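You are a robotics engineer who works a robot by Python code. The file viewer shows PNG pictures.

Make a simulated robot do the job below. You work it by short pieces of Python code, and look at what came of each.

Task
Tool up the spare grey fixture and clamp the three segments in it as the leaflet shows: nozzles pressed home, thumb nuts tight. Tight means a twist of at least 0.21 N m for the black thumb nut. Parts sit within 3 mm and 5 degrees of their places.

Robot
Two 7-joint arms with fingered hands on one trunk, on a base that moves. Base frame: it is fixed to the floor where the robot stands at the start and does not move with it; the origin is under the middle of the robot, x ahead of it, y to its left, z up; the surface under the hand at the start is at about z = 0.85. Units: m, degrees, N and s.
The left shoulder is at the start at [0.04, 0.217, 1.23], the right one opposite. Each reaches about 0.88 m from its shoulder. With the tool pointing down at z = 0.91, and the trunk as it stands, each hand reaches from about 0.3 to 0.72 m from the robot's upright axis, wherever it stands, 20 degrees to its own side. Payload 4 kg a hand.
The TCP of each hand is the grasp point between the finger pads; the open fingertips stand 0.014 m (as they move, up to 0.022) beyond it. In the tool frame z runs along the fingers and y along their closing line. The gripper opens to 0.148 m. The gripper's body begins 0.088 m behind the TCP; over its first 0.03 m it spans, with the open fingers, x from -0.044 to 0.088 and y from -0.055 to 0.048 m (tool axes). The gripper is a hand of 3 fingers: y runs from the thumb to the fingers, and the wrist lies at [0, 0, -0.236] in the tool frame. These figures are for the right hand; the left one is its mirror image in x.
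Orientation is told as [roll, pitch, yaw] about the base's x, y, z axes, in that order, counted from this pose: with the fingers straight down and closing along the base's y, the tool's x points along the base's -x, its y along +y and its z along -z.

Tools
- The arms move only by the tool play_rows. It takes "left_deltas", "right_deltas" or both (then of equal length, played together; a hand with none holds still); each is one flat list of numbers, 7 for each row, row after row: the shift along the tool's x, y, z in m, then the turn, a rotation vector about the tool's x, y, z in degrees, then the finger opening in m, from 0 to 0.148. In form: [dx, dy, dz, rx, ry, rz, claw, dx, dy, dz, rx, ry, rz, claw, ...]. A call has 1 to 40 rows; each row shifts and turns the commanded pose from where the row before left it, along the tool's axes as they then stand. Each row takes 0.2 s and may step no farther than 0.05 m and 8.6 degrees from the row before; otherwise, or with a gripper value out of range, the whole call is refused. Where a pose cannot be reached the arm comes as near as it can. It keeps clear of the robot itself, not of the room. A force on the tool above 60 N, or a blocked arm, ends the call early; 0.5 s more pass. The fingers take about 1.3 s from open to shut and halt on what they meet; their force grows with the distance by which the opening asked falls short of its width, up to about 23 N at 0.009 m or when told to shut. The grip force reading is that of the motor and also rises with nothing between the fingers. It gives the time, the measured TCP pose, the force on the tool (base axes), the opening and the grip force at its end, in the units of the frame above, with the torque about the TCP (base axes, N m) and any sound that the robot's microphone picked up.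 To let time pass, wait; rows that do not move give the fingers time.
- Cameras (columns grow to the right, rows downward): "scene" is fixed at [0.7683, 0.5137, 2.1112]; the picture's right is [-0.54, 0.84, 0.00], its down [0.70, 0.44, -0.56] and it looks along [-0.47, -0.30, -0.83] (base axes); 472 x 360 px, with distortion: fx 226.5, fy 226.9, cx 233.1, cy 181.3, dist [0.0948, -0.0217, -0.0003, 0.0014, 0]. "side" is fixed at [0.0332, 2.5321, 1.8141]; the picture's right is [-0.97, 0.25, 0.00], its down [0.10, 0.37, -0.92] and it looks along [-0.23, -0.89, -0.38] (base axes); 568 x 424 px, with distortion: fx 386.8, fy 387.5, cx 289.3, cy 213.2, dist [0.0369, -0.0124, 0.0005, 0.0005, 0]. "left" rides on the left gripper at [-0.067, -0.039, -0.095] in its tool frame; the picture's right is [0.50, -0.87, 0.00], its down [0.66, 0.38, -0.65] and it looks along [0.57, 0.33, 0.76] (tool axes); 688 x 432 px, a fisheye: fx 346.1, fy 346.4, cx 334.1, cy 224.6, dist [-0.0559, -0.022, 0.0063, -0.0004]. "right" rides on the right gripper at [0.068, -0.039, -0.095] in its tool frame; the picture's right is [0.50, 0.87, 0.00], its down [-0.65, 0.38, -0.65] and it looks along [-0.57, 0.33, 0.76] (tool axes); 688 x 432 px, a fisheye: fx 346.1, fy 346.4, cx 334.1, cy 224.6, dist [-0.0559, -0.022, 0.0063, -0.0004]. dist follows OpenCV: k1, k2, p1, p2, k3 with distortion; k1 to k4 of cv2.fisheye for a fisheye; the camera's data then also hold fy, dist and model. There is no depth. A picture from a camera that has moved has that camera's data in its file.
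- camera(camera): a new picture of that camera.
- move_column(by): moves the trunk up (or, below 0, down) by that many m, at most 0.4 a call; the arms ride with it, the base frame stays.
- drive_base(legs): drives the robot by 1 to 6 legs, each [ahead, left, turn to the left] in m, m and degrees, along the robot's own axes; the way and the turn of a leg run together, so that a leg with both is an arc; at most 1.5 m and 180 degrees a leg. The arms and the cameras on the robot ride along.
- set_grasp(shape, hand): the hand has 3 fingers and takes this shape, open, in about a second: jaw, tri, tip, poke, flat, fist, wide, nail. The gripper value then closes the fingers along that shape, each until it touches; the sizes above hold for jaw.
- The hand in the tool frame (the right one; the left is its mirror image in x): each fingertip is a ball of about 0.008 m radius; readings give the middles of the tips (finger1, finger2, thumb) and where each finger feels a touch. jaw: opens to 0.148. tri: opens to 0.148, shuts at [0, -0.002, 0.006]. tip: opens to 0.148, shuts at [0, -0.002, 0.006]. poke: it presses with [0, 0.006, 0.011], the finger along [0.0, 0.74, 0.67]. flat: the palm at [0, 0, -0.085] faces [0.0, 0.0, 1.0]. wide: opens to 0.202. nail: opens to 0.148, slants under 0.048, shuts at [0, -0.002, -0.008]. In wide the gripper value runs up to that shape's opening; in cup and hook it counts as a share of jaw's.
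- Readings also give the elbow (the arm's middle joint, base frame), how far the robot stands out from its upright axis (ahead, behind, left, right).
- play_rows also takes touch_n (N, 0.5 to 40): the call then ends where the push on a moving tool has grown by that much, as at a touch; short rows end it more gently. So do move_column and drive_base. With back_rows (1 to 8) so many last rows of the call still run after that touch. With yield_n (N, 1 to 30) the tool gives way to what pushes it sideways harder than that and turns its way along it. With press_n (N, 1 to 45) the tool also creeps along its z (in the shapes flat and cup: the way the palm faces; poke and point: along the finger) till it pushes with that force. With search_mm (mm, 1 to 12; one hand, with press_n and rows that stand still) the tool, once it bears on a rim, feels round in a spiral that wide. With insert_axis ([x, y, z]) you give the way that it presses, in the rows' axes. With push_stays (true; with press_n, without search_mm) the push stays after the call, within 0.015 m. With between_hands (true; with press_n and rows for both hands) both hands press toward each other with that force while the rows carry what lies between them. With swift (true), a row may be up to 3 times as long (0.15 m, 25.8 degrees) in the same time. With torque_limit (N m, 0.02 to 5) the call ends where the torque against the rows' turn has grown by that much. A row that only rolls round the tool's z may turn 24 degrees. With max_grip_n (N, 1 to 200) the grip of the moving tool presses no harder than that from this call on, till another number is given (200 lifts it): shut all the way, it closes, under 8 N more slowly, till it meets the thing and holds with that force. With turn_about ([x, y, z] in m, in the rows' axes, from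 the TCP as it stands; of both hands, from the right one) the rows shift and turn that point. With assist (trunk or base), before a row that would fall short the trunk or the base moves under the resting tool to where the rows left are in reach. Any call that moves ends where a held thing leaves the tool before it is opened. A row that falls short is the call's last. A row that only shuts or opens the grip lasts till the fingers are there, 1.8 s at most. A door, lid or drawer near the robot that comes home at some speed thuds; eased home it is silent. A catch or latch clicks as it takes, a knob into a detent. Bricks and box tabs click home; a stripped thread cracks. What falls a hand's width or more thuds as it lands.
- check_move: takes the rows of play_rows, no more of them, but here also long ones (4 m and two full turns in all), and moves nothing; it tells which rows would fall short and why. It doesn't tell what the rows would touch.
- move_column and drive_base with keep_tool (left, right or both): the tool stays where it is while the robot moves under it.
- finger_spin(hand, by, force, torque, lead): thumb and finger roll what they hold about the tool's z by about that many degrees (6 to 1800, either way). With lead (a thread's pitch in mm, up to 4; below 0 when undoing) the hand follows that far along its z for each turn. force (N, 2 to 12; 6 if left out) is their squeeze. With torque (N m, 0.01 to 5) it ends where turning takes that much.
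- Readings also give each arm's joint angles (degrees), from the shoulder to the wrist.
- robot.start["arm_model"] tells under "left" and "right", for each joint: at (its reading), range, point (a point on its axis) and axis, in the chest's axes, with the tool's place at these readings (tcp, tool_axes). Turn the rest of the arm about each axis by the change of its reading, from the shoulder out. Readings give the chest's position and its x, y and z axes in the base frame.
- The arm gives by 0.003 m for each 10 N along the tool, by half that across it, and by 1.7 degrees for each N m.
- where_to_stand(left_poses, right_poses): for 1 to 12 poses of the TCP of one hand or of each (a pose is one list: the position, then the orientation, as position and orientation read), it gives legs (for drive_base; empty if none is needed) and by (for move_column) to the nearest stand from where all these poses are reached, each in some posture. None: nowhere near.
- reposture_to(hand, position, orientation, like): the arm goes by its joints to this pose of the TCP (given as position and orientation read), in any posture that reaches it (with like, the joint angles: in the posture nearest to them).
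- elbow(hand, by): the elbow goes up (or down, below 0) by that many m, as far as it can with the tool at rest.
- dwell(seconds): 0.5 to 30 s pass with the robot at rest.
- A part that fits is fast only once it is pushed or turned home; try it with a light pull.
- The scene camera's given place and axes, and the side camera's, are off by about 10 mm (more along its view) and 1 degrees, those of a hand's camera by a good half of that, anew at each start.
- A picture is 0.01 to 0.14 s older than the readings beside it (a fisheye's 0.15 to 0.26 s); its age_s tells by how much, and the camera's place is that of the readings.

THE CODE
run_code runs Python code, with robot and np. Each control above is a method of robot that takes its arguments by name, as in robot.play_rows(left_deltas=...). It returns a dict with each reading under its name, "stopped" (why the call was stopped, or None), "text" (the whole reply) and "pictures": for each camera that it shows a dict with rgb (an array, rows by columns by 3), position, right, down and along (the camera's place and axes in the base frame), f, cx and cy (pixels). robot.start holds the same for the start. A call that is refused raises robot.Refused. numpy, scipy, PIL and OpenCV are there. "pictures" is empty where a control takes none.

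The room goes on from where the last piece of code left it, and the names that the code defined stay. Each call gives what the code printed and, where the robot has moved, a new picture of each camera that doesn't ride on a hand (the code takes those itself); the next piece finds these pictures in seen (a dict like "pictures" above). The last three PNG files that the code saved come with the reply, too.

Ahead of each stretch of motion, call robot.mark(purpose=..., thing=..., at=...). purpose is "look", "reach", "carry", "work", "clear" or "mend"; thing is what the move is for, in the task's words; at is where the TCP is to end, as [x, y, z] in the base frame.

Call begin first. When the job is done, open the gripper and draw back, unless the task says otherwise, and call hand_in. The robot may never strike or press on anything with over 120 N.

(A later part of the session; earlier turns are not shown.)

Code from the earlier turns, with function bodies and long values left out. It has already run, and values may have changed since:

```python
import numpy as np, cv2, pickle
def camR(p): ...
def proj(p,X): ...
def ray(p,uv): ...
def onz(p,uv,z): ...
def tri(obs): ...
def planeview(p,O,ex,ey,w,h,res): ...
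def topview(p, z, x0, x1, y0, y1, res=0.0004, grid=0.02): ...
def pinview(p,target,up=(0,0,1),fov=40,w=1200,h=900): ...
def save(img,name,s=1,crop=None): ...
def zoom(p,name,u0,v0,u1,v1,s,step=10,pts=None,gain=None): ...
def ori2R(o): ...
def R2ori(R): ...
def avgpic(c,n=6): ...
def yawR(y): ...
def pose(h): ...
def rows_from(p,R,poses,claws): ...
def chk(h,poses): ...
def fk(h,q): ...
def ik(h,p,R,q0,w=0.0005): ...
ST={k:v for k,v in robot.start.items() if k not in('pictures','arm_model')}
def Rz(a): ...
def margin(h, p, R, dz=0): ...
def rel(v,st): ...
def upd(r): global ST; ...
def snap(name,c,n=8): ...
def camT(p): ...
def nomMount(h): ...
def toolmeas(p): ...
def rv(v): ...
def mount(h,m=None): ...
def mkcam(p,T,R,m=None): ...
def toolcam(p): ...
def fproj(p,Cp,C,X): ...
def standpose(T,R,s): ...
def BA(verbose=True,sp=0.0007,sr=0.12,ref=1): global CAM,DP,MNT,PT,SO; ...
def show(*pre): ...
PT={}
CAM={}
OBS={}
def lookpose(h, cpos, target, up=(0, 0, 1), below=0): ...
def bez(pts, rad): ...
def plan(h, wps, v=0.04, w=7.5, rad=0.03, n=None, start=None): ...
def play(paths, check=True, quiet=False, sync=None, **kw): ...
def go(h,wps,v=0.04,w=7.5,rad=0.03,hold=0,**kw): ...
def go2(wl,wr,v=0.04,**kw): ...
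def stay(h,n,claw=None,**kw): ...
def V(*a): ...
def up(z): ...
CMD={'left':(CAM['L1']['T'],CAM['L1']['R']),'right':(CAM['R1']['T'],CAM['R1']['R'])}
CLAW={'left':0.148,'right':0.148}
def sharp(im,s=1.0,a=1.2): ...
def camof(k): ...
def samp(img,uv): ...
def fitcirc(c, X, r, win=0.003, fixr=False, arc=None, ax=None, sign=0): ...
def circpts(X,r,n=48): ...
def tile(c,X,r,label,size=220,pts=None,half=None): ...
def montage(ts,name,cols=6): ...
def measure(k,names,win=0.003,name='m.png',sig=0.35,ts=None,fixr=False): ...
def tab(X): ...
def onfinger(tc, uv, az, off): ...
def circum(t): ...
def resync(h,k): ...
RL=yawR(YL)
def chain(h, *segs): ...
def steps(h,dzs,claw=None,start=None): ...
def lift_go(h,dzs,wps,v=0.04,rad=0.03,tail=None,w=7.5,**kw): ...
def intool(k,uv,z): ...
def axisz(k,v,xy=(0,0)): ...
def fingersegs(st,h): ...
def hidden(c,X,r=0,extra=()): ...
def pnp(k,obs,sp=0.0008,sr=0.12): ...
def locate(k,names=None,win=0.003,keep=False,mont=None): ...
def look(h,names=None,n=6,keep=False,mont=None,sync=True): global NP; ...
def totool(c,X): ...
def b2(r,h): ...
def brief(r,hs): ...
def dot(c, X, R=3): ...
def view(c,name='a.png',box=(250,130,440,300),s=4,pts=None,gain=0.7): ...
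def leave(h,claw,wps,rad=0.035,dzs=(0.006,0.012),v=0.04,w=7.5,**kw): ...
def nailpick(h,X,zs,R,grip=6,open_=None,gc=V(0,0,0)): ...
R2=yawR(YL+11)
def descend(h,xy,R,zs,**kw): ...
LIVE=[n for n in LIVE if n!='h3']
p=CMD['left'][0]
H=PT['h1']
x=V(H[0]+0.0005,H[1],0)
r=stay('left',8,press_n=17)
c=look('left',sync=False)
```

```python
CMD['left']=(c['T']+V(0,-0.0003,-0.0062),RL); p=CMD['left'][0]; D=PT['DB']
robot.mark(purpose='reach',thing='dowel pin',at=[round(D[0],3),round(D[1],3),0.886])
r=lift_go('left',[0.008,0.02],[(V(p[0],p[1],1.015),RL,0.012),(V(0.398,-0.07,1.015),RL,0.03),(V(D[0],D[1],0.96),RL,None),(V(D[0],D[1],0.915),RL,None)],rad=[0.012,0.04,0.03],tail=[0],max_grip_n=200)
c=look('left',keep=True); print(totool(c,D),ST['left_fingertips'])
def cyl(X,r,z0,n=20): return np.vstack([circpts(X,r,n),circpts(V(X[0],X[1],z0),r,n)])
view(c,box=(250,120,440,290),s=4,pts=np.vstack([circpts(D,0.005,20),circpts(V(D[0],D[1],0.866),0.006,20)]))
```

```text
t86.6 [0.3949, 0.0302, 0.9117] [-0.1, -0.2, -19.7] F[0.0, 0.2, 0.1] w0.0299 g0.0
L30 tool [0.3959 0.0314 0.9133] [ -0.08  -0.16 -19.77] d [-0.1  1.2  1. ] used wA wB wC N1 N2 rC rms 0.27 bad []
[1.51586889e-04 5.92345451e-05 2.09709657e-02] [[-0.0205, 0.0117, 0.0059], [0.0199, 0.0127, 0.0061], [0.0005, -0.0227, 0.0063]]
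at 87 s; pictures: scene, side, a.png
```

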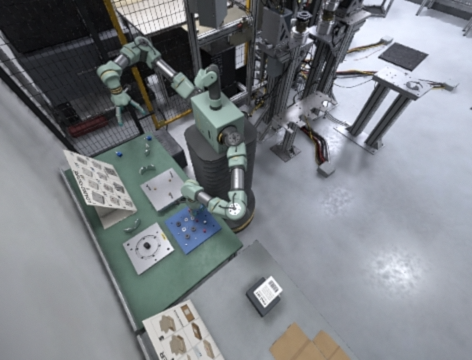

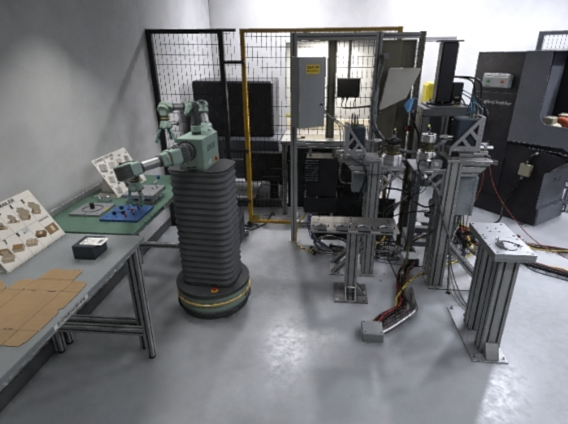

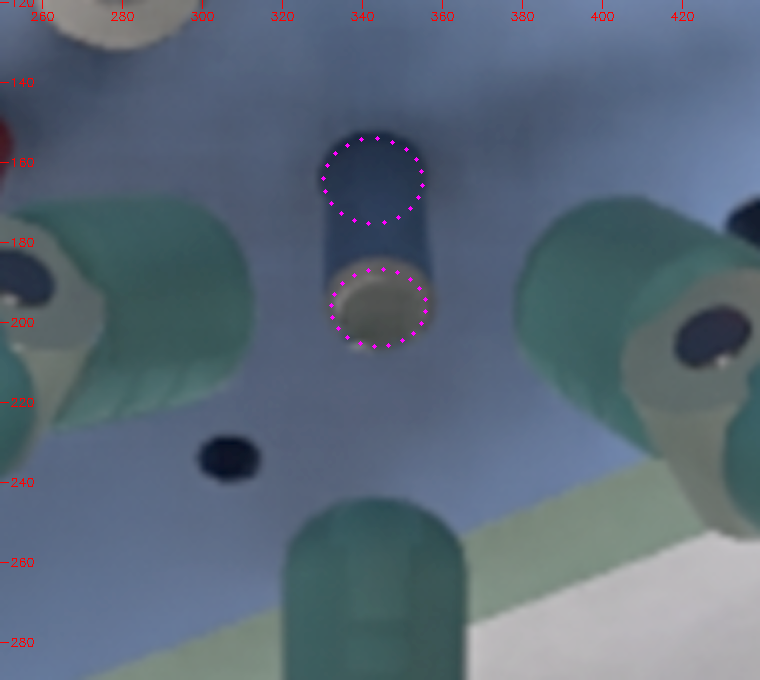

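```python
def jawpick(h,X,z,R,grip=12,blend=0.85):
    p=CMD[h][0]; t=np.array(X,float); t[:2]=p[:2]+blend*(t[:2]-p[:2]); z0=p[2]
    n=max(2,int(np.ceil((z0-z)/0.01))+1); k=np.arange(n); wt=np.minimum(1,np.minimum(k+1.5,n-k)/2.5); zz=z0+(z-z0)*np.cumsum(wt)/wt.sum()
    rows=[(V(t[0],t[1],q),R) for q in zz]; rows+=[rows[-1]]*3
    return play({h:(rows,[CLAW[h]]*(n+1)+[0,0])},max_grip_n=grip)
r=jawpick('left',D,0.8865,RL); print(r['left_fingertips'])
c=look('left',sync=False); print(totool(c,D)); view(c,box=(280,170,410,280),s=4)
```

```text
t89.3 [0.3969, 0.0297, 0.8856] [-0.2, 0.0, -19.8] F[-0.03, 0.08, 0.16] w0.0089 g11.9 | left_touch: [[-0.0061, 0.0033, 0.0053], [0.0036, 0.0022, 0.0048], [-0.0009, -0.0066, 0.0056]]
[[-0.011, 0.0054, 0.0054], [0.009, 0.005, 0.006], [-0.0003, -0.011, 0.0048]]
L31 tool [0.3964 0.0303 0.8868] [ -0.08  -0.03 -19.73] d [-0.1  0.3  0.7] used wA wB wC N1 N2 rC rms 0.40 bad []
[ 0.00096813  0.00087587 -0.00544979]
at 89 s; pictures: scene, side, a.png
```

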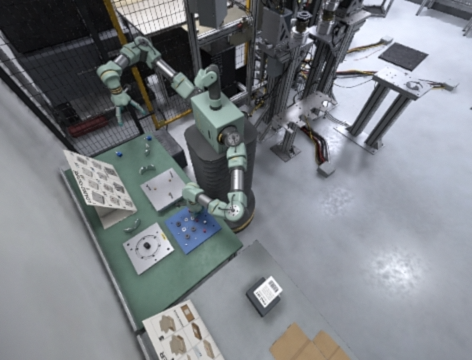

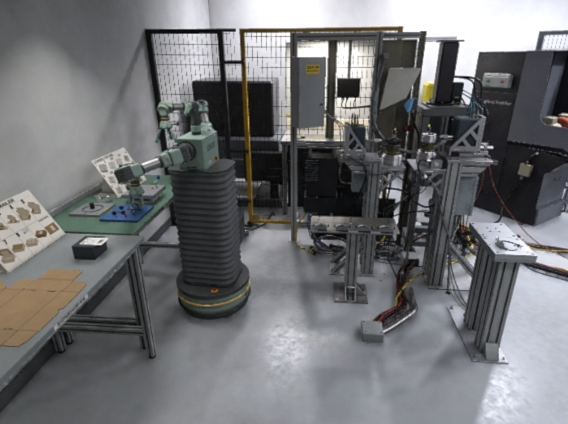

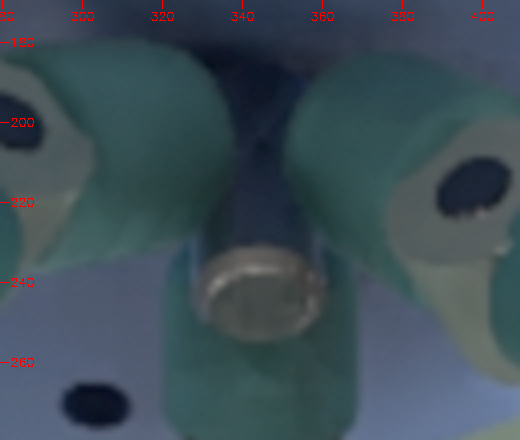

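```python
CMD['left']=(c['T'].copy(),RL); p=CMD['left'][0]; H=PT['d2']
robot.mark(purpose='carry',thing='dowel pin',at=[round(H[0],3),round(H[1],3),0.941])
r=lift_go('left',[0.005,0.008,0.01],[(V(p[0],p[1],0.97),RL,None),(V(0.41,-0.07,1.035),RL,None),(V(H[0],H[1],1.035),RL,None),(V(H[0],H[1],0.968),RL,None)],rad=[0.04,0.05,0.012],tail=[0])
c=look('left',keep=True); print(totool(c,H))
save(c['rgb'],'c.png',1.3)
view(c,box=(300,130,400,270),s=6,pts=np.vstack([circpts(H,0.0062,16),circpts(c['T']+c['R']@V(0,0,0.032),0.006,16),circpts(c['T']+c['R']@V(0,0,-0.0055),0.005,16)]))
montage([tile(c,PT[n]+up(0.004),0.008,n,260,pts=np.vstack([circpts(PT[n],0.0057,20),PT[n]+up(0.0084)])) for n in('h1','h2','h3')],'b.png')
```

```text
t94.0 [0.4264, -0.3173, 0.969] [-0.1, -0.1, -19.8] F[-1.6, -0.1, -0.2] w0.0088 g11.6 | left_touch: [[-0.0067, 0.003, 0.0051], [0.0035, 0.0025, 0.0048], [-0.0012, -0.0057, 0.0051]]
L32 tool [ 0.4271 -0.3169  0.9685] [ -0.08  -0.03 -19.72] d [ 0.6  1.2 -0.2] used d1 d2 pd1 ps3 rms 0.09 bad []
[-0.00109511 -0.00022658  0.0478845 ]
at 94 s; pictures: scene, side, c.png, a.png, b.png
```

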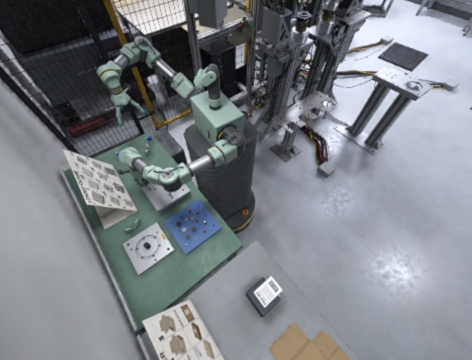

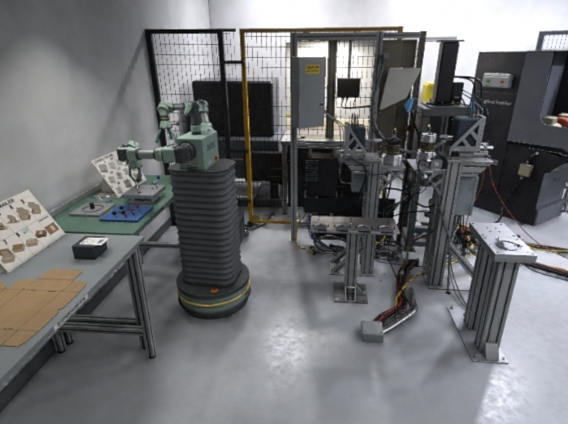

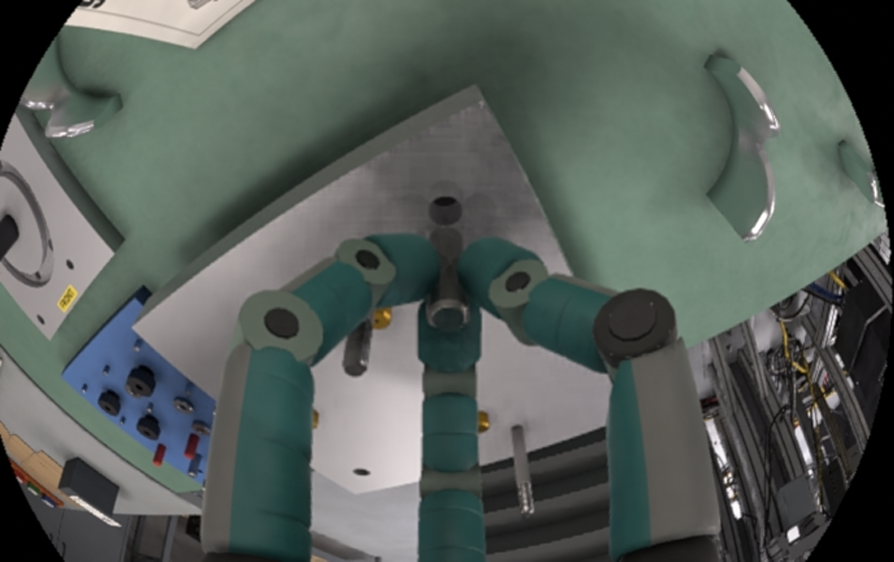

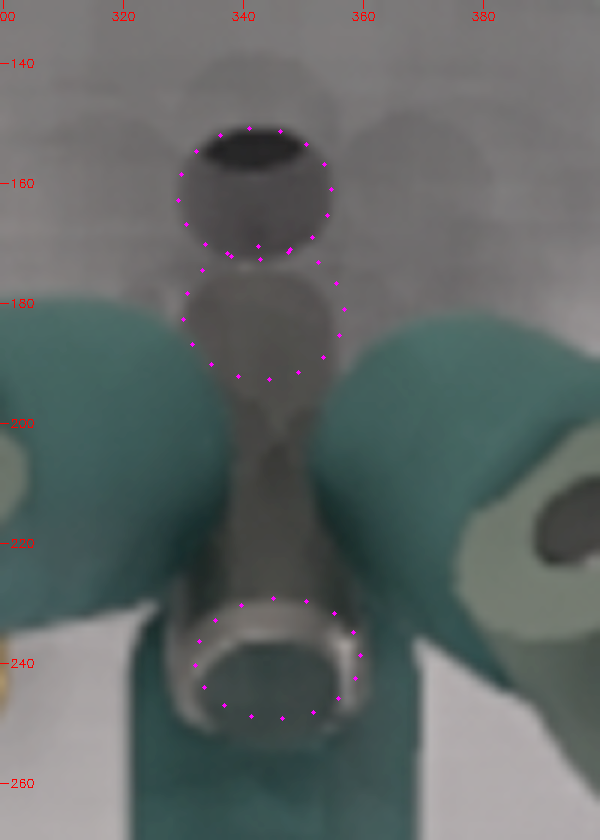

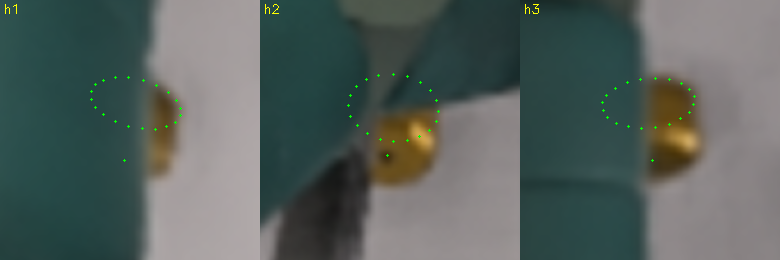

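```python
cl=c
cr=look('right',names='d2 pd2 ps2 k1 k2',n=16,sync=False)
def ax(c,xy,z): return c['T']+c['R']@V(xy[0],xy[1],z)
pts=np.vstack([circpts(H,0.0062,12),circpts(ax(cl,(0,0),0.030),0.006,12)])
montage([tile(cr,H+up(0.015),0.015,'R',600,pts=pts),tile(cr,H+up(0.015),0.015,'R',600,pts=[H])],'a.png')
```

```text
R33 tool [ 0.1998 -0.5591  1.1901] [  0.32  -0.02 -14.95] d [0.1 0.5 0.4] used d2 rms 0.13 bad []
at 94 s; pictures: a.png
```

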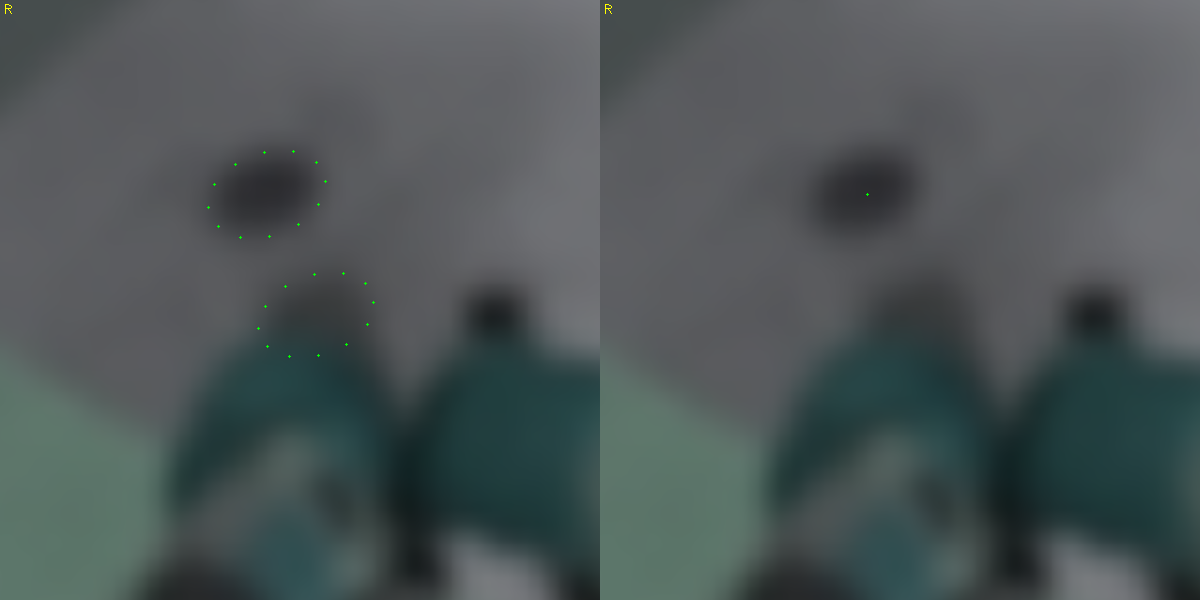

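```python
tgt=H-RL@V(0.0003,0.0006,0); tgt[:2]=cl['T'][:2]+0.85*(tgt[:2]-cl['T'][:2])
robot.mark(purpose='work',thing='dowel pin',at=[round(tgt[0],3),round(tgt[1],3),0.94])
r=descend('left',tgt,RL,[0.963,0.958,0.954,0.951,0.948,0.945,0.942,0.939,0.9365],touch_n=4)
c=look('left',sync=False); print(totool(c,H)); view(c,box=(300,150,400,270),s=4,pts=circpts(H,0.0062,16))
```

```text
t96.3 [0.4273, -0.3176, 0.9363] [-0.2, 0.0, -19.8] F[-1.8, -2.5, 0.5] w0.0088 g12.1 | left_touch: [[-0.0071, 0.0038, 0.0052], [0.0042, 0.0022, 0.0051], [-0.0015, -0.0062, 0.0051]]
L34 tool [ 0.4276 -0.3172  0.9369] [ -0.06  -0.03 -19.84] d [0.2 0.2 0.6] used ps3 rms 0.10 bad []
[-0.00054504 -0.00013217  0.01629527]
at 96 s; pictures: scene, side, a.png
```

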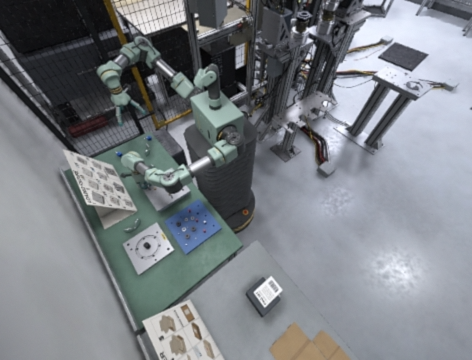

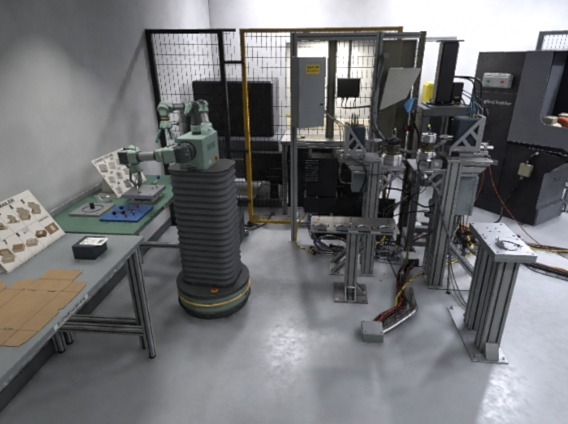

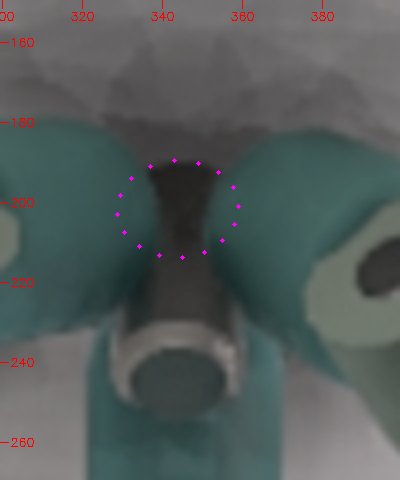

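```python
p=CMD['left'][0]+V(-0.0003,-0.0005,-0.0005)
r=play({'left':([(p,RL)]*4,[0]*4)},press_n=5,check=False); print(r['left_wrist_force'])
CMD['left']=(V(p[0],p[1],r['left_position'][2]-0.0015),RL)
robot.mark(purpose='clear',thing='dowel pin',at=[round(p[0],3),round(p[1],3),1.015])
a,b=steps('left',[0.001,0.003],claw=0.026); r=play({'left':(a,b)},check=False)
c=look('left',sync=False)
zs=np.arange(0.935,0.95,0.002)
view(c,box=(300,150,400,270),s=5,pts=np.vstack([circpts(H,0.0062,16),[V(H[0],H[1],z) for z in zs]])); print(proj(c,[V(H[0],H[1],z) for z in zs]).round(1).tolist())
```

```text
t97.3 [0.4273, -0.318, 0.9359] [-0.1, -0.1, -19.7] F[-0.93, -0.93, 4.22] w0.0089 g12.3 | left_touch: [[-0.0054, 0.0034, 0.0051], [0.0036, 0.0014, 0.0049], [-0.0007, -0.0059, 0.0051]]
[-1.8, -0.1, 4.4]
t98.3 [0.4282, -0.3177, 0.9383] [0.0, -0.1, -19.7] F[0.0, 0.2, -0.2] w0.0229 g0.1
L35 tool [ 0.4283 -0.3175  0.9377] [  0.02  -0.14 -19.71] d [-0.3  0.1  0.1] used ps3 rms 0.04 bad []
[[345.9, 225.0], [346.0, 228.4], [346.1, 232.0], [346.3, 235.6], [346.4, 239.3], [346.6, 243.1], [346.7, 247.0], [346.9, 251.0]]
at 98 s; pictures: scene, side, a.png
```

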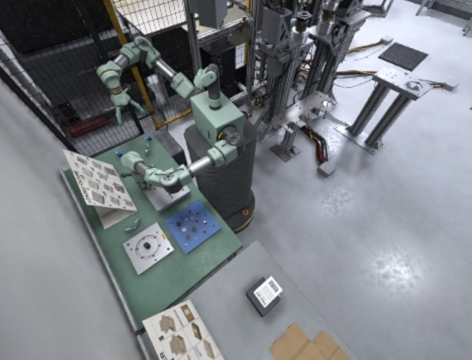

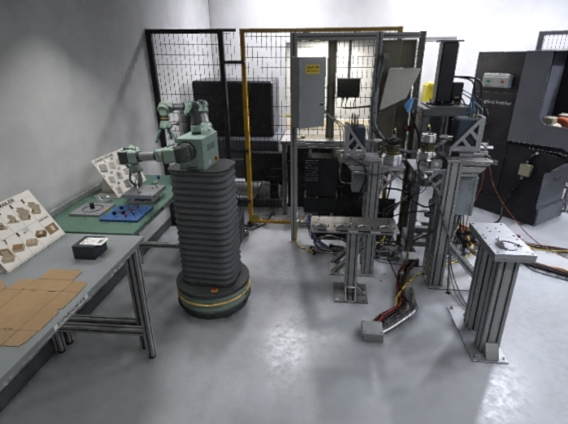

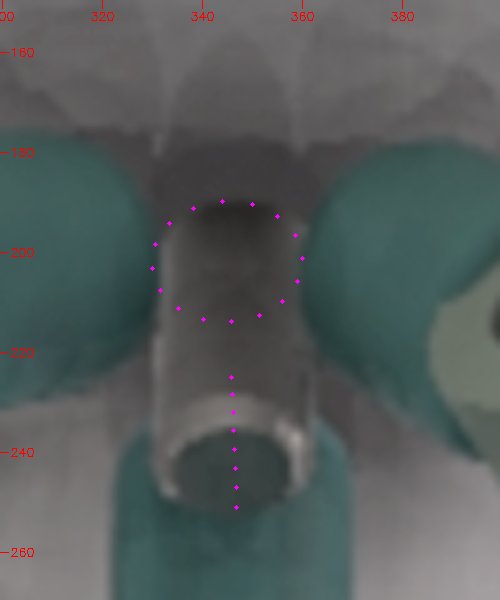

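```python
CMD['left']=(c['T'].copy(),RL); p=CMD['left'][0]; D=PT['DA']
LIVE=[n for n in LIVE if n!='d2']
robot.mark(purpose='reach',thing='dowel pin',at=[round(D[0],3),round(D[1],3),0.887])
r=lift_go('left',[0.012,0.025],[(V(p[0],p[1],1.015),RL,0.03),(V(0.42,-0.07,1.015),RL,0.03),(V(D[0],D[1],0.96),RL,None),(V(D[0],D[1],0.915),RL,None)],rad=[0.012,0.06,0.03],tail=[0],max_grip_n=200)
c=look('left',keep=True); print(totool(c,D))
view(c,box=(280,140,410,250),s=4,pts=np.vstack([circpts(D,0.005,20),circpts(V(D[0],D[1],0.866),0.006,20)]))
```

```text
t102.9 [0.4234, 0.1033, 0.912] [-0.1, -0.2, -19.8] F[0.1, -0.1, -0.9] w0.0308 g0.1
L36 tool [0.424  0.1046 0.912 ] [ -0.06  -0.15 -19.79] d [ 0.1  1.2 -0.2] used wC N2 rB rC rms 0.27 bad []
[1.44616683e-03 5.19014413e-05 1.97131680e-02]
at 103 s; pictures: scene, side, a.png
```

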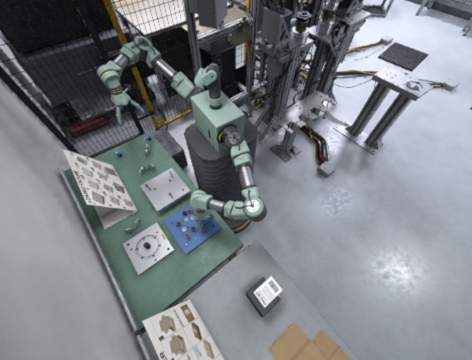

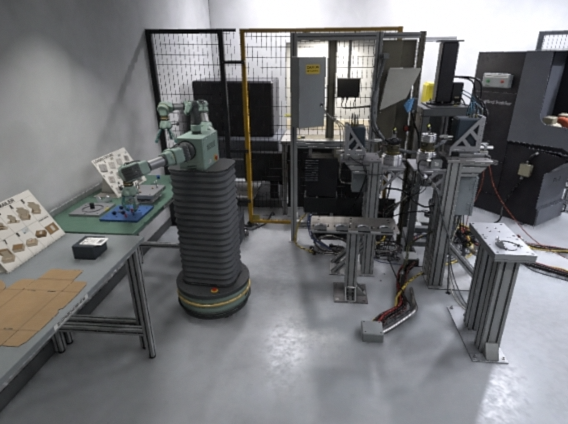

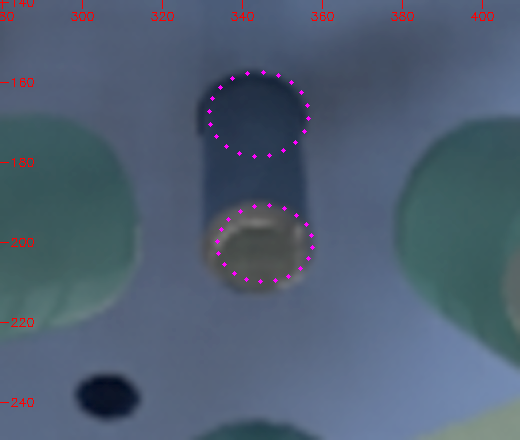

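```python
X=onz(c,(343,167.7),0.866)
r=jawpick('left',X,0.8875,RL); assert 0.006<r['left_gripper_width']<0.013
p=CMD['left'][0]; H=PT['d1']
robot.mark(purpose='carry',thing='dowel pin',at=[round(H[0],3),round(H[1],3),0.938])
r=lift_go('left',[0.005,0.008,0.01],[(V(p[0],p[1],0.96),RL,None),(V(0.37,-0.02,0.99),RL,None),(V(H[0],H[1],0.99),RL,None),(V(H[0],H[1],0.968),RL,None)],rad=[0.03,0.05,0.012],tail=[0])
c=look('left',keep=True); print(totool(c,H))
view(c,box=(300,130,400,270),s=5,pts=np.vstack([circpts(H,0.0062,16),circpts(c['T']+c['R']@V(0,0,0.032),0.006,16),circpts(c['T']+c['R']@V(0,0,-0.007),0.005,16)]))
montage([tile(c,PT[n]+up(0.004),0.008,n,260,pts=np.vstack([circpts(PT[n],0.0057,20),PT[n]+up(0.0084)])) for n in('h1','h3')],'b.png')
```

```text
t105.6 [0.4227, 0.1045, 0.8877] [0.0, -0.1, -19.7] F[0.12, -0.05, 0.1] w0.0076 g8.9 | left_touch: [[-0.0063, 0.0031, 0.006], [0.0053, 0.0037, 0.0052], [-0.0001, -0.005, 0.0057]]
t108.6 [0.3324, -0.1181, 0.97] [0.1, -0.1, -19.7] F[-0.3, 0.2, -0.7] w0.0084 g8.7 | left_touch: [[-0.0064, 0.0037, 0.0055], [0.0047, 0.0042, 0.0051], [0.0001, -0.0052, 0.0055]]
L37 tool [ 0.332  -0.1186  0.9709] [  0.06  -0.19 -19.71] d [ 0.3 -0.4  0.6] used wA wB wC N1 N2 N3 rC d1 rms 0.35 bad []
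[-0.00180101  0.00082204  0.050382  ]
at 109 s; pictures: scene, side, a.png, b.png
```

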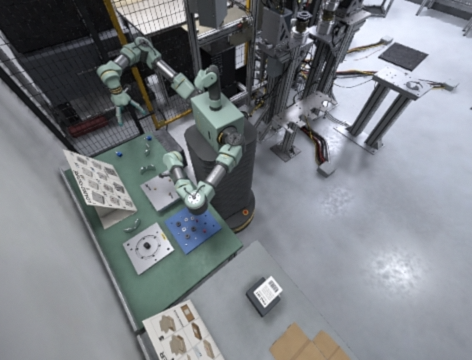

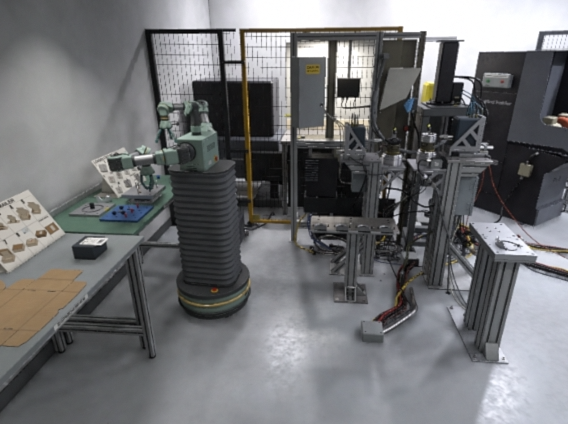

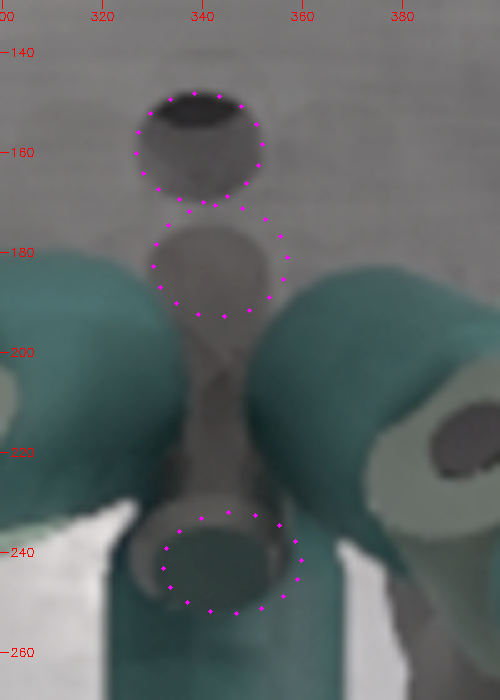

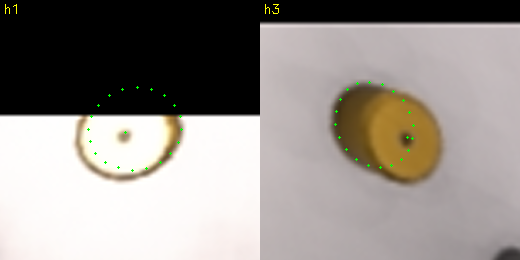

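```python
tgt=H-RL@V(0.0000,0.0011,0); tgt[:2]=c['T'][:2]+0.85*(tgt[:2]-c['T'][:2])
robot.mark(purpose='work',thing='dowel pin',at=[round(tgt[0],3),round(tgt[1],3),0.938])
r=descend('left',tgt,RL,[0.964,0.958,0.954,0.951,0.948,0.945,0.942,0.939,0.9365],touch_n=4)
c=look('left',sync=False); print(totool(c,H)); view(c,box=(300,150,400,270),s=4,pts=circpts(H,0.0062,16))
```

```text
t111.3 [0.3343, -0.12, 0.9383] [0.0, 0.0, -19.7] F[-0.3, 0.3, 0.9] w0.0085 g10.5 STOP stopped in row 9 (left hand): the force on the tool changed by as much as was asked; the commanded pose now li | left_touch: [[-0.0055, 0.0036, 0.0053], [0.0054, 0.0039, 0.005], [-0.0002, -0.0053, 0.0045]]
L38 tool [ 0.3346 -0.1203  0.938 ] [  0.03  -0.14 -19.74] d [ 0.  -0.7  0. ] used wA wB wC N1 N2 N3 rms 0.38 bad []
[0.00116169 0.00152105 0.01745391]
at 111 s; pictures: scene, side, a.png
```

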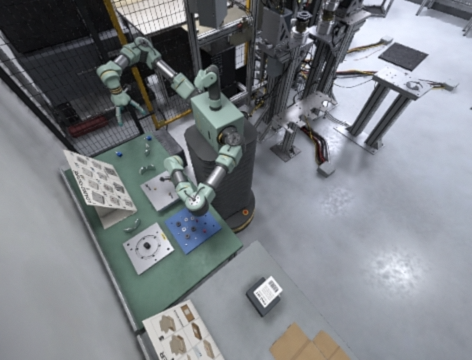

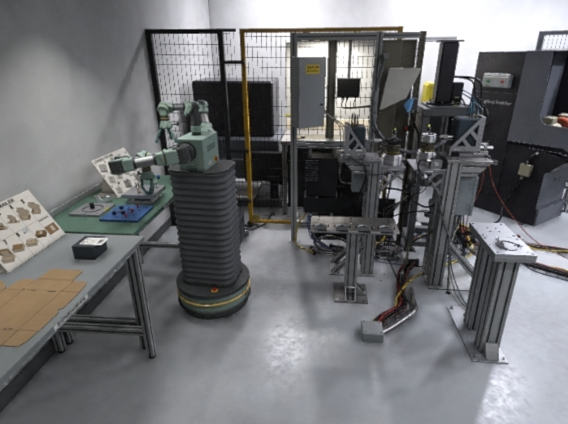

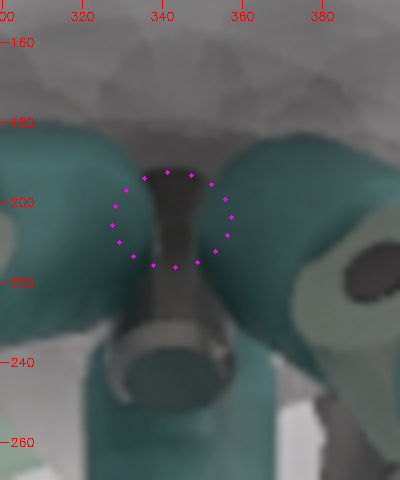

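```python
CMD['left']=(V(tgt[0],tgt[1],0.938),RL)
robot.mark(purpose='clear',thing='dowel pin',at=[round(tgt[0],3),round(tgt[1],3),1.015])
a,b=steps('left',[0.0005,0.003],claw=0.026); r=play({'left':(a,b)},check=False)
c=look('left',sync=False)
view(c,box=(300,170,400,270),s=4,pts=np.vstack([circpts(H,0.0062,16),circpts(H+up(0.025),0.0045,16)]))
LIVE=[n for n in LIVE if n!='d1']
OBS['R0']['hd']=(376.5,274.7,.8); OBS['L1']['hd']=(55.5,93.7,.8); OBS['R2']['hd']=(657.5,133.7,.8)
BA(verbose=False); show('p','hd')
Pc=(PT['pd1']+PT['pd2'])/2; print(Pc,[ (n,np.round(np.linalg.norm(PT[n]-Pc),4),np.round(np.degrees(np.arctan2(*(PT[n]-Pc)[[1,0]])),2)) for n in 'pd1 pd2 ps1 ps2 ps3 pFL pFR pBR pBL'.split()])
Fc=(PT['d1']+PT['d2'])/2; print(Fc,[ (n,np.round(np.linalg.norm((PT[n]-Fc)[:2]),4),np.round(np.degrees(np.arctan2(*(PT[n]-Fc)[[1,0]])),2)) for n in 'd1 d2 s1 s2 s3 h1 h2 h3 cFL cFR cBR cBL'.split()])
```

```text
t113.9 [0.3345, -0.1208, 0.9433] [0.0, -0.1, -19.7] F[0.2, 0.0, 0.4] w0.0253 g0.1
L39 tool [ 0.3355 -0.1202  0.9424] [ -0.    -0.12 -19.7 ] d [ 0.8 -0.1 -0.4] used wA wB wC N1 N2 N3 rms 0.38 bad []
hd [ 0.69   -0.0792  0.9048] [3.3 2.9 3. ]
pBL [ 0.8185 -0.0178  0.8677] [1.8 1.6 1. ]
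pBR [ 0.7509 -0.2047  0.8677] [1.7 1.3 1. ]
pFL [0.6318 0.05   0.8677] [1.2 1.4 1. ]
pFR [ 0.5628 -0.1373  0.8677] [0.8 0.8 1. ]
pd1 [0.6447 0.0222 0.8677] [0.8 1.  1. ]
pd2 [ 0.7372 -0.1772  0.8677] [1.1 0.8 1. ]
pg1 [0.5771 0.0929 0.8759] [1.1 1.2 1.5]
pg2 [0.5502 0.0176 0.8759] [1.  1.  1.5]
pg3 [0.494  0.0375 0.8759] [0.9 1.  1.5]
pg4 [ 0.4674 -0.0373  0.8759] [0.8 0.9 1.5]
pg5 [0.5209 0.1126 0.8759] [1.1 1.2 1.5]
ps1 [0.7204 0.0036 0.8677] [1.1 1.2 1. ]
ps2 [ 0.7464 -0.1438  0.8677] [1.1 0.9 1. ]
ps3 [ 0.606  -0.0923  0.8677] [0.7 0.8 1. ]
[ 0.69094998 -0.07747985  0.86774796] [('pd1', np.float64(0.1099), np.float64(114.88)), ('pd2', np.float64(0.1099), np.float64(-65.12)), ('ps1', np.float64(0.0863), np.float64(70.02)), ('ps2', np.float64(0.0865), np.float64(-50.12)), ('ps3', np.float64(0.0863), np.float64(-170.13)), ('pFL', np.float64(0.1405), np.float64(114.92)), ('pFR', np.float64(0.1415), np.float64(-154.99)), ('pBR', np.float64(0.1407), np.float64(-64.76)), ('pBL', np.float64(0.1408), np.float64(25.08))]
[ 0.38097161 -0.21831446  0.92057461] [('d1', np.float64(0.11), np.float64(115.2)), ('d2', np.float64(0.11), np.float64(-64.8)), ('s1', np.float64(0.0868), np.float64(70.17)), ('s2', np.float64(0.0868), np.float64(-49.62)), ('s3', np.float64(0.0866), np.float64(-169.73)), ('h1', np.float64(0.0577), np.float64(70.38)), ('h2', np.float64(0.0579), np.float64(-49.78)), ('h3', np.float64(0.0578), np.float64(-169.78)), ('cFL', np.float64(0.1548), np.float64(115.2)), ('cFR', np.float64(0.1548), np.float64(-154.65)), ('cBR', np.float64(0.1555), np.float64(-64.57)), ('cBL', np.float64(0.1546), np.float64(25.41))]
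at 114 s; pictures: scene, side, a.png
```

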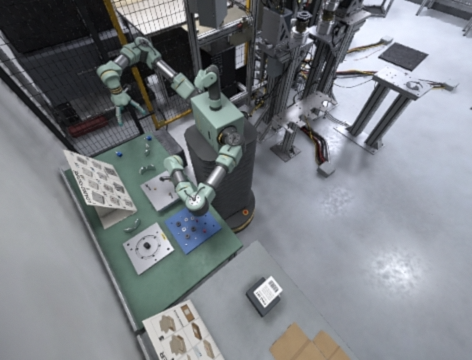

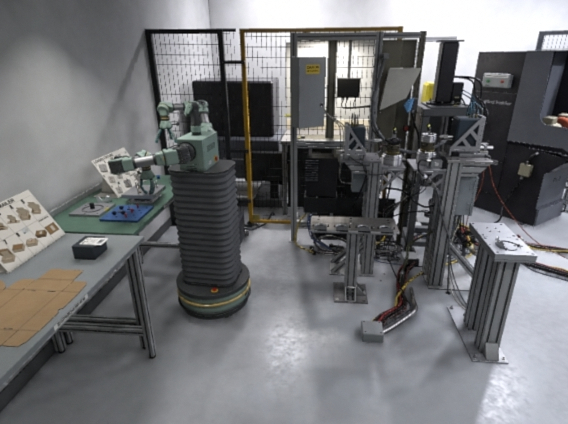

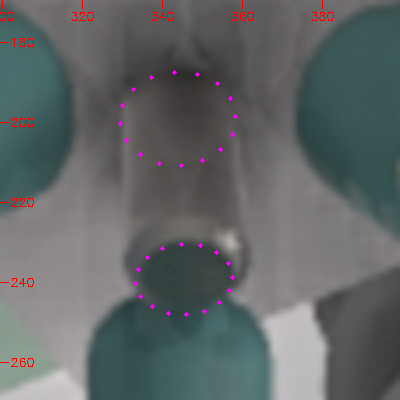

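```python
CMD['left']=(V(0.3350,-0.1202,0.9422),RL); p=CMD['left'][0]
robot.mark(purpose='reach',thing='plate',at=[0.691,-0.077,0.894])
r=lift_go('left',[0.012,0.022],[(V(p[0]+0.005,p[1]+0.01,1.015),RL,0.04),(V(0.52,-0.085,1.015),RL,0.06),(V(Pc[0],Pc[1],0.98),RL,None),(V(Pc[0],Pc[1],0.94),RL,None)],rad=[0.015,0.06,0.03],tail=[0],max_grip_n=200)
c=look('left',keep=True,mont='b.png'); print(totool(c,Pc),ST['left_joint angles']); save(c['rgb'],'a.png',2)
```

```text
t118.2 [0.6909, -0.0774, 0.9413] [0.0, -0.1, -19.7] F[0.1, 0.5, 0.7] w0.0597 g0.1
L40 tool [ 0.6891 -0.0766  0.941 ] [ -0.    -0.08 -19.85] d [-1.6  0.6 -0. ] used wA wB wC N2 N3 pd1 rms 0.28 bad []
[-0.0019579  -0.00017853  0.07326631] [88.3, 25.1, -99.6, 41.9, -113.3, 98.0, -98.8]
at 118 s; pictures: scene, side, b.png, a.png
```

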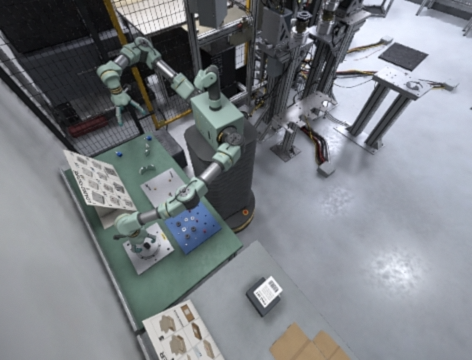

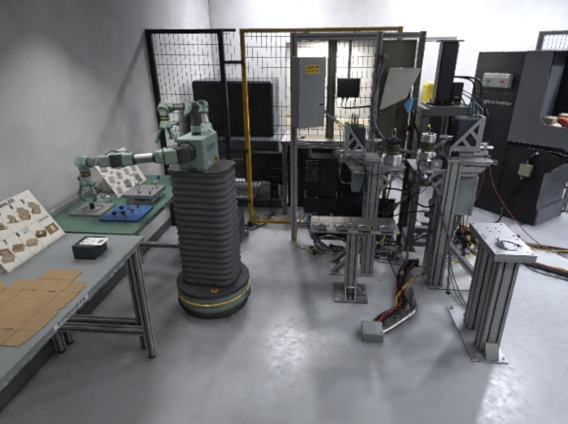

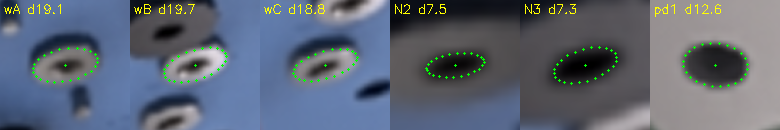

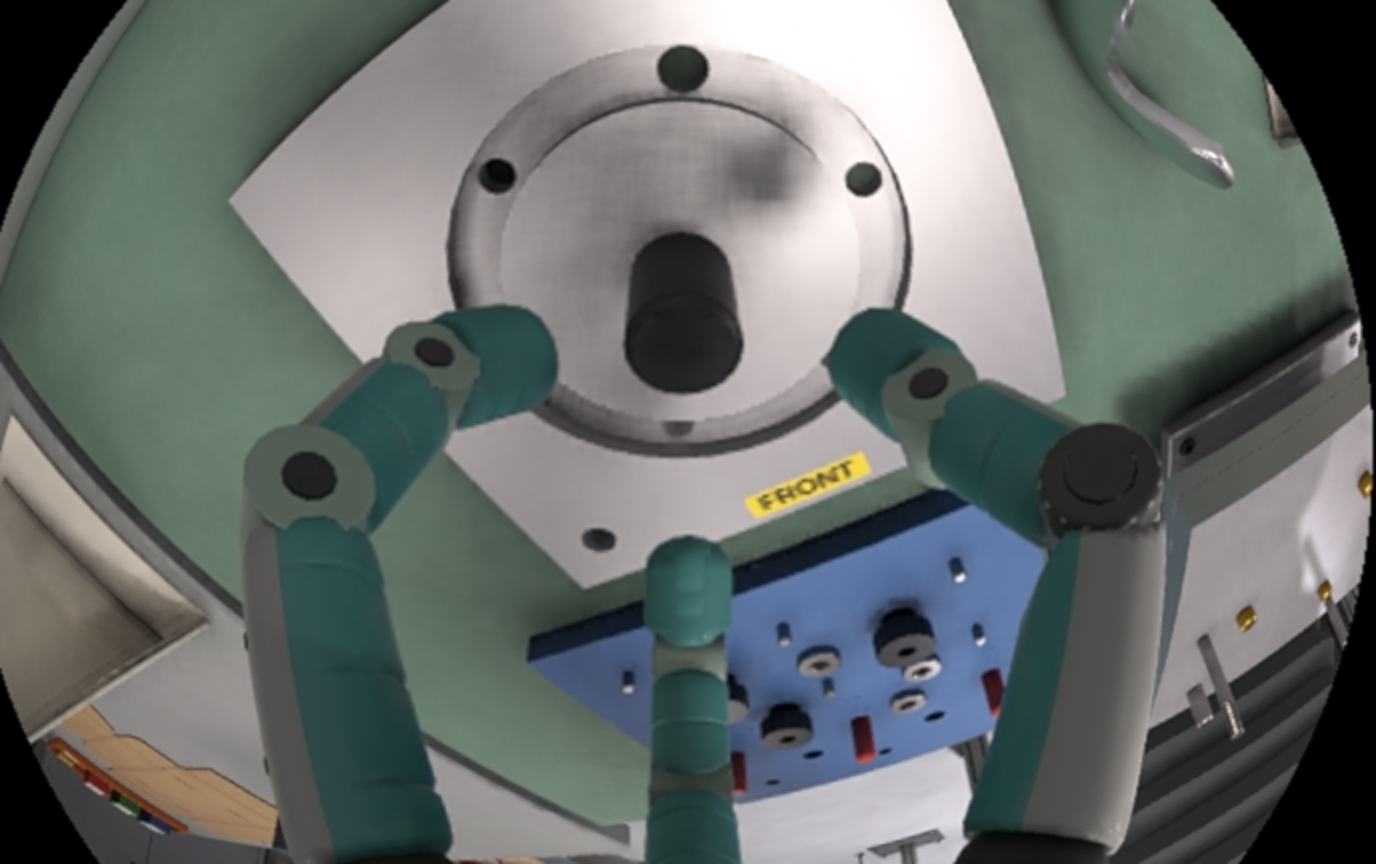

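```python
OBS['L40'].update(pBL=(114,100.3,.5),pFL=(292,294.5,.5),pFR=(532.3,196,.6),tBL=(264,330,.7))
BA(verbose=False); c=CAM['L40']; Pc=(PT['pd1']+PT['pd2'])/2; print(Pc,(PT['pFL']+PT['pFR']+PT['pBL']+PT['pBR'])/4)
ts=[]
for nm,r_,arc in (('outer',0.065,None),('inner',0.050,None)):
    X,rr,s=fitcirc(c,Pc,r_,0.001); print(nm,X-Pc,rr,s); 
    ts.append(circpts(X,rr,60))
for az,r_ in ((-50,.0066),(10,.005),(-110,.005),(130,.005)):
    for dz in (0.004,0.008):
        X,rr,s=fitcirc(c,Pc+0.058*V(np.cos(np.radians(az)),np.sin(np.radians(az)),0)-up(dz),r_,0.003,sign=-1); d=X-Pc
        print(az,dz,'R %.4f az %.2f d %.1f'%(np.hypot(*d[:2]),np.degrees(np.arctan2(d[1],d[0])),rr*2000))
    ts.append(circpts(X,rr,12))
ts+=[circpts(Pc,0.0125,24),circpts(Pc+up(0.04),0.0125,24)]
view(c,box=(210,10,470,240),s=4,pts=np.vstack(ts),gain=0.8)
```

```text
[ 0.69150561 -0.07704441  0.8670407 ] [ 0.69162712 -0.07697109  0.86703494]
outer [ 5.06806507e-05 -2.60492175e-04  0.00000000e+00] 0.06593847496395236 6.871771812438965
inner [-2.91778519e-05 -8.18395445e-05  0.00000000e+00] 0.05022354255035315 5.567792892456055
-50 0.004 R 0.0587 az -50.14 d 12.9
-50 0.008 R 0.0581 az -50.22 d 13.2
10 0.004 R 0.0577 az 8.24 d 10.2
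10 0.008 R 0.0580 az 9.81 d 10.5
-110 0.004 R 0.0578 az -108.44 d 10.3
-110 0.008 R 0.0582 az -110.10 d 10.5
130 0.004 R 0.0564 az 130.82 d 7.5
130 0.008 R 0.0596 az 131.01 d 7.5
at 118 s; pictures: a.png
```

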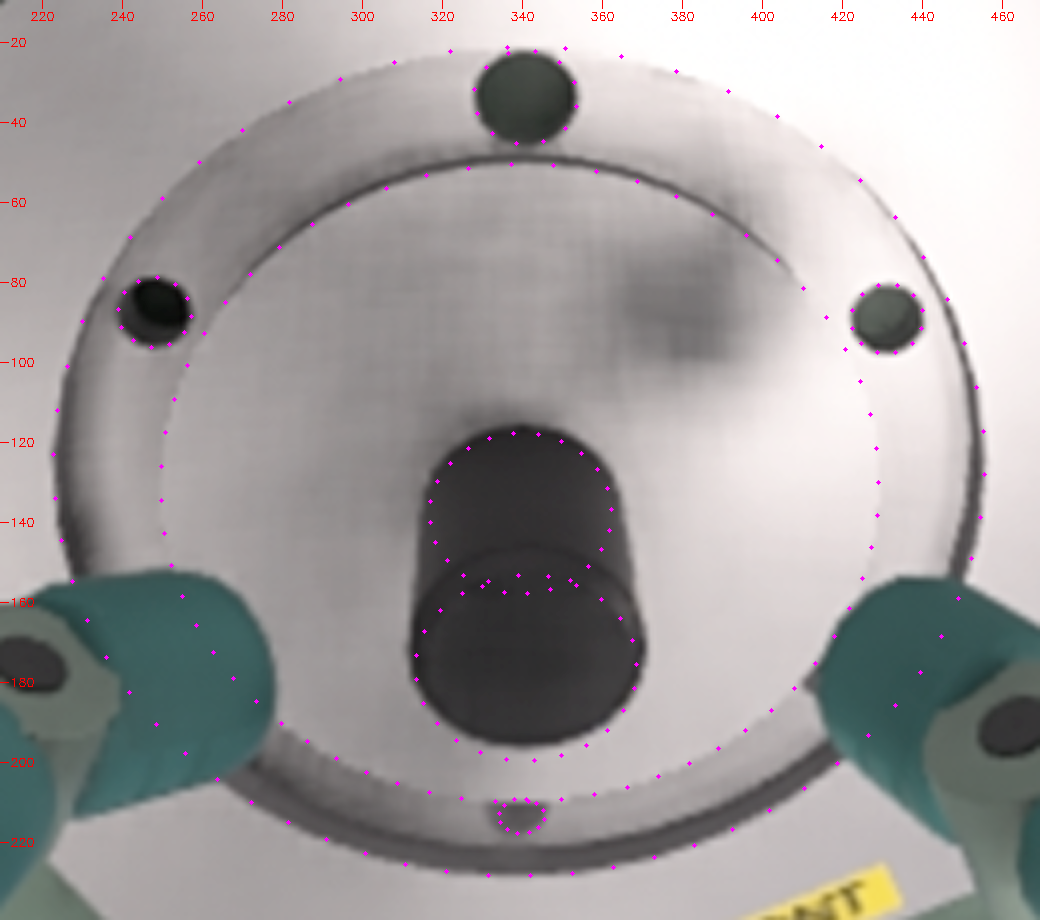

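```python
resync('left','L40')
CLAW['left']=0.045
r=jawpick('left',Pc,0.891,RL,grip=200); print(r['left_fingertips'])
robot.mark(purpose='carry',thing='plate',at=[0.381,-0.218,0.961])
a,b=steps('left',[0.003,0.005,0.007,0.01,0.01,0.005,0,0]); r=play({'left':(a,b)}); print(r['left_fingertips'],r['left_ft_torque'])
k='L41'; NP=41; snap(k,'left'); c=locate(k,'wA wB wC N1 N2 N3 rA rB rC'); c['key']=k
save(c['rgb'],'a.png',2)
```

```text
t122.4 [0.6923, -0.0801, 0.8874] [-0.2, 0.0, -19.8] F[-0.68, -0.57, 0.16] w0.0223 g23.2 | left_touch: [[-0.0142, 0.0084, 0.0049], [0.0108, 0.0079, 0.0051], [-0.0007, -0.0124, 0.0062]]
[[-0.0182, 0.0107, 0.0049], [0.0155, 0.0094, 0.0042], [-0.0001, -0.0172, 0.0052]]
t124.9 [0.6917, -0.0772, 0.9274] [-0.2, 0.1, -19.8] F[0.04, 0.11, -17.9] w0.0193 g23.3 | left_touch: [[-0.0148, 0.0085, 0.0068], [0.0099, 0.0073, 0.0077], [0.0003, -0.0127, 0.0057]]
[[-0.0163, 0.0088, 0.0052], [0.0128, 0.0072, 0.0035], [-0.0003, -0.0139, 0.0048]] [0.0, 0.07, 0.0]
L41 tool [ 0.6914 -0.076   0.9281] [ -0.14   0.15 -19.81] d [-0.1  1.2  0.5] used wA wB N3 rms 0.50 bad []
at 125 s; pictures: scene, side, a.png
```

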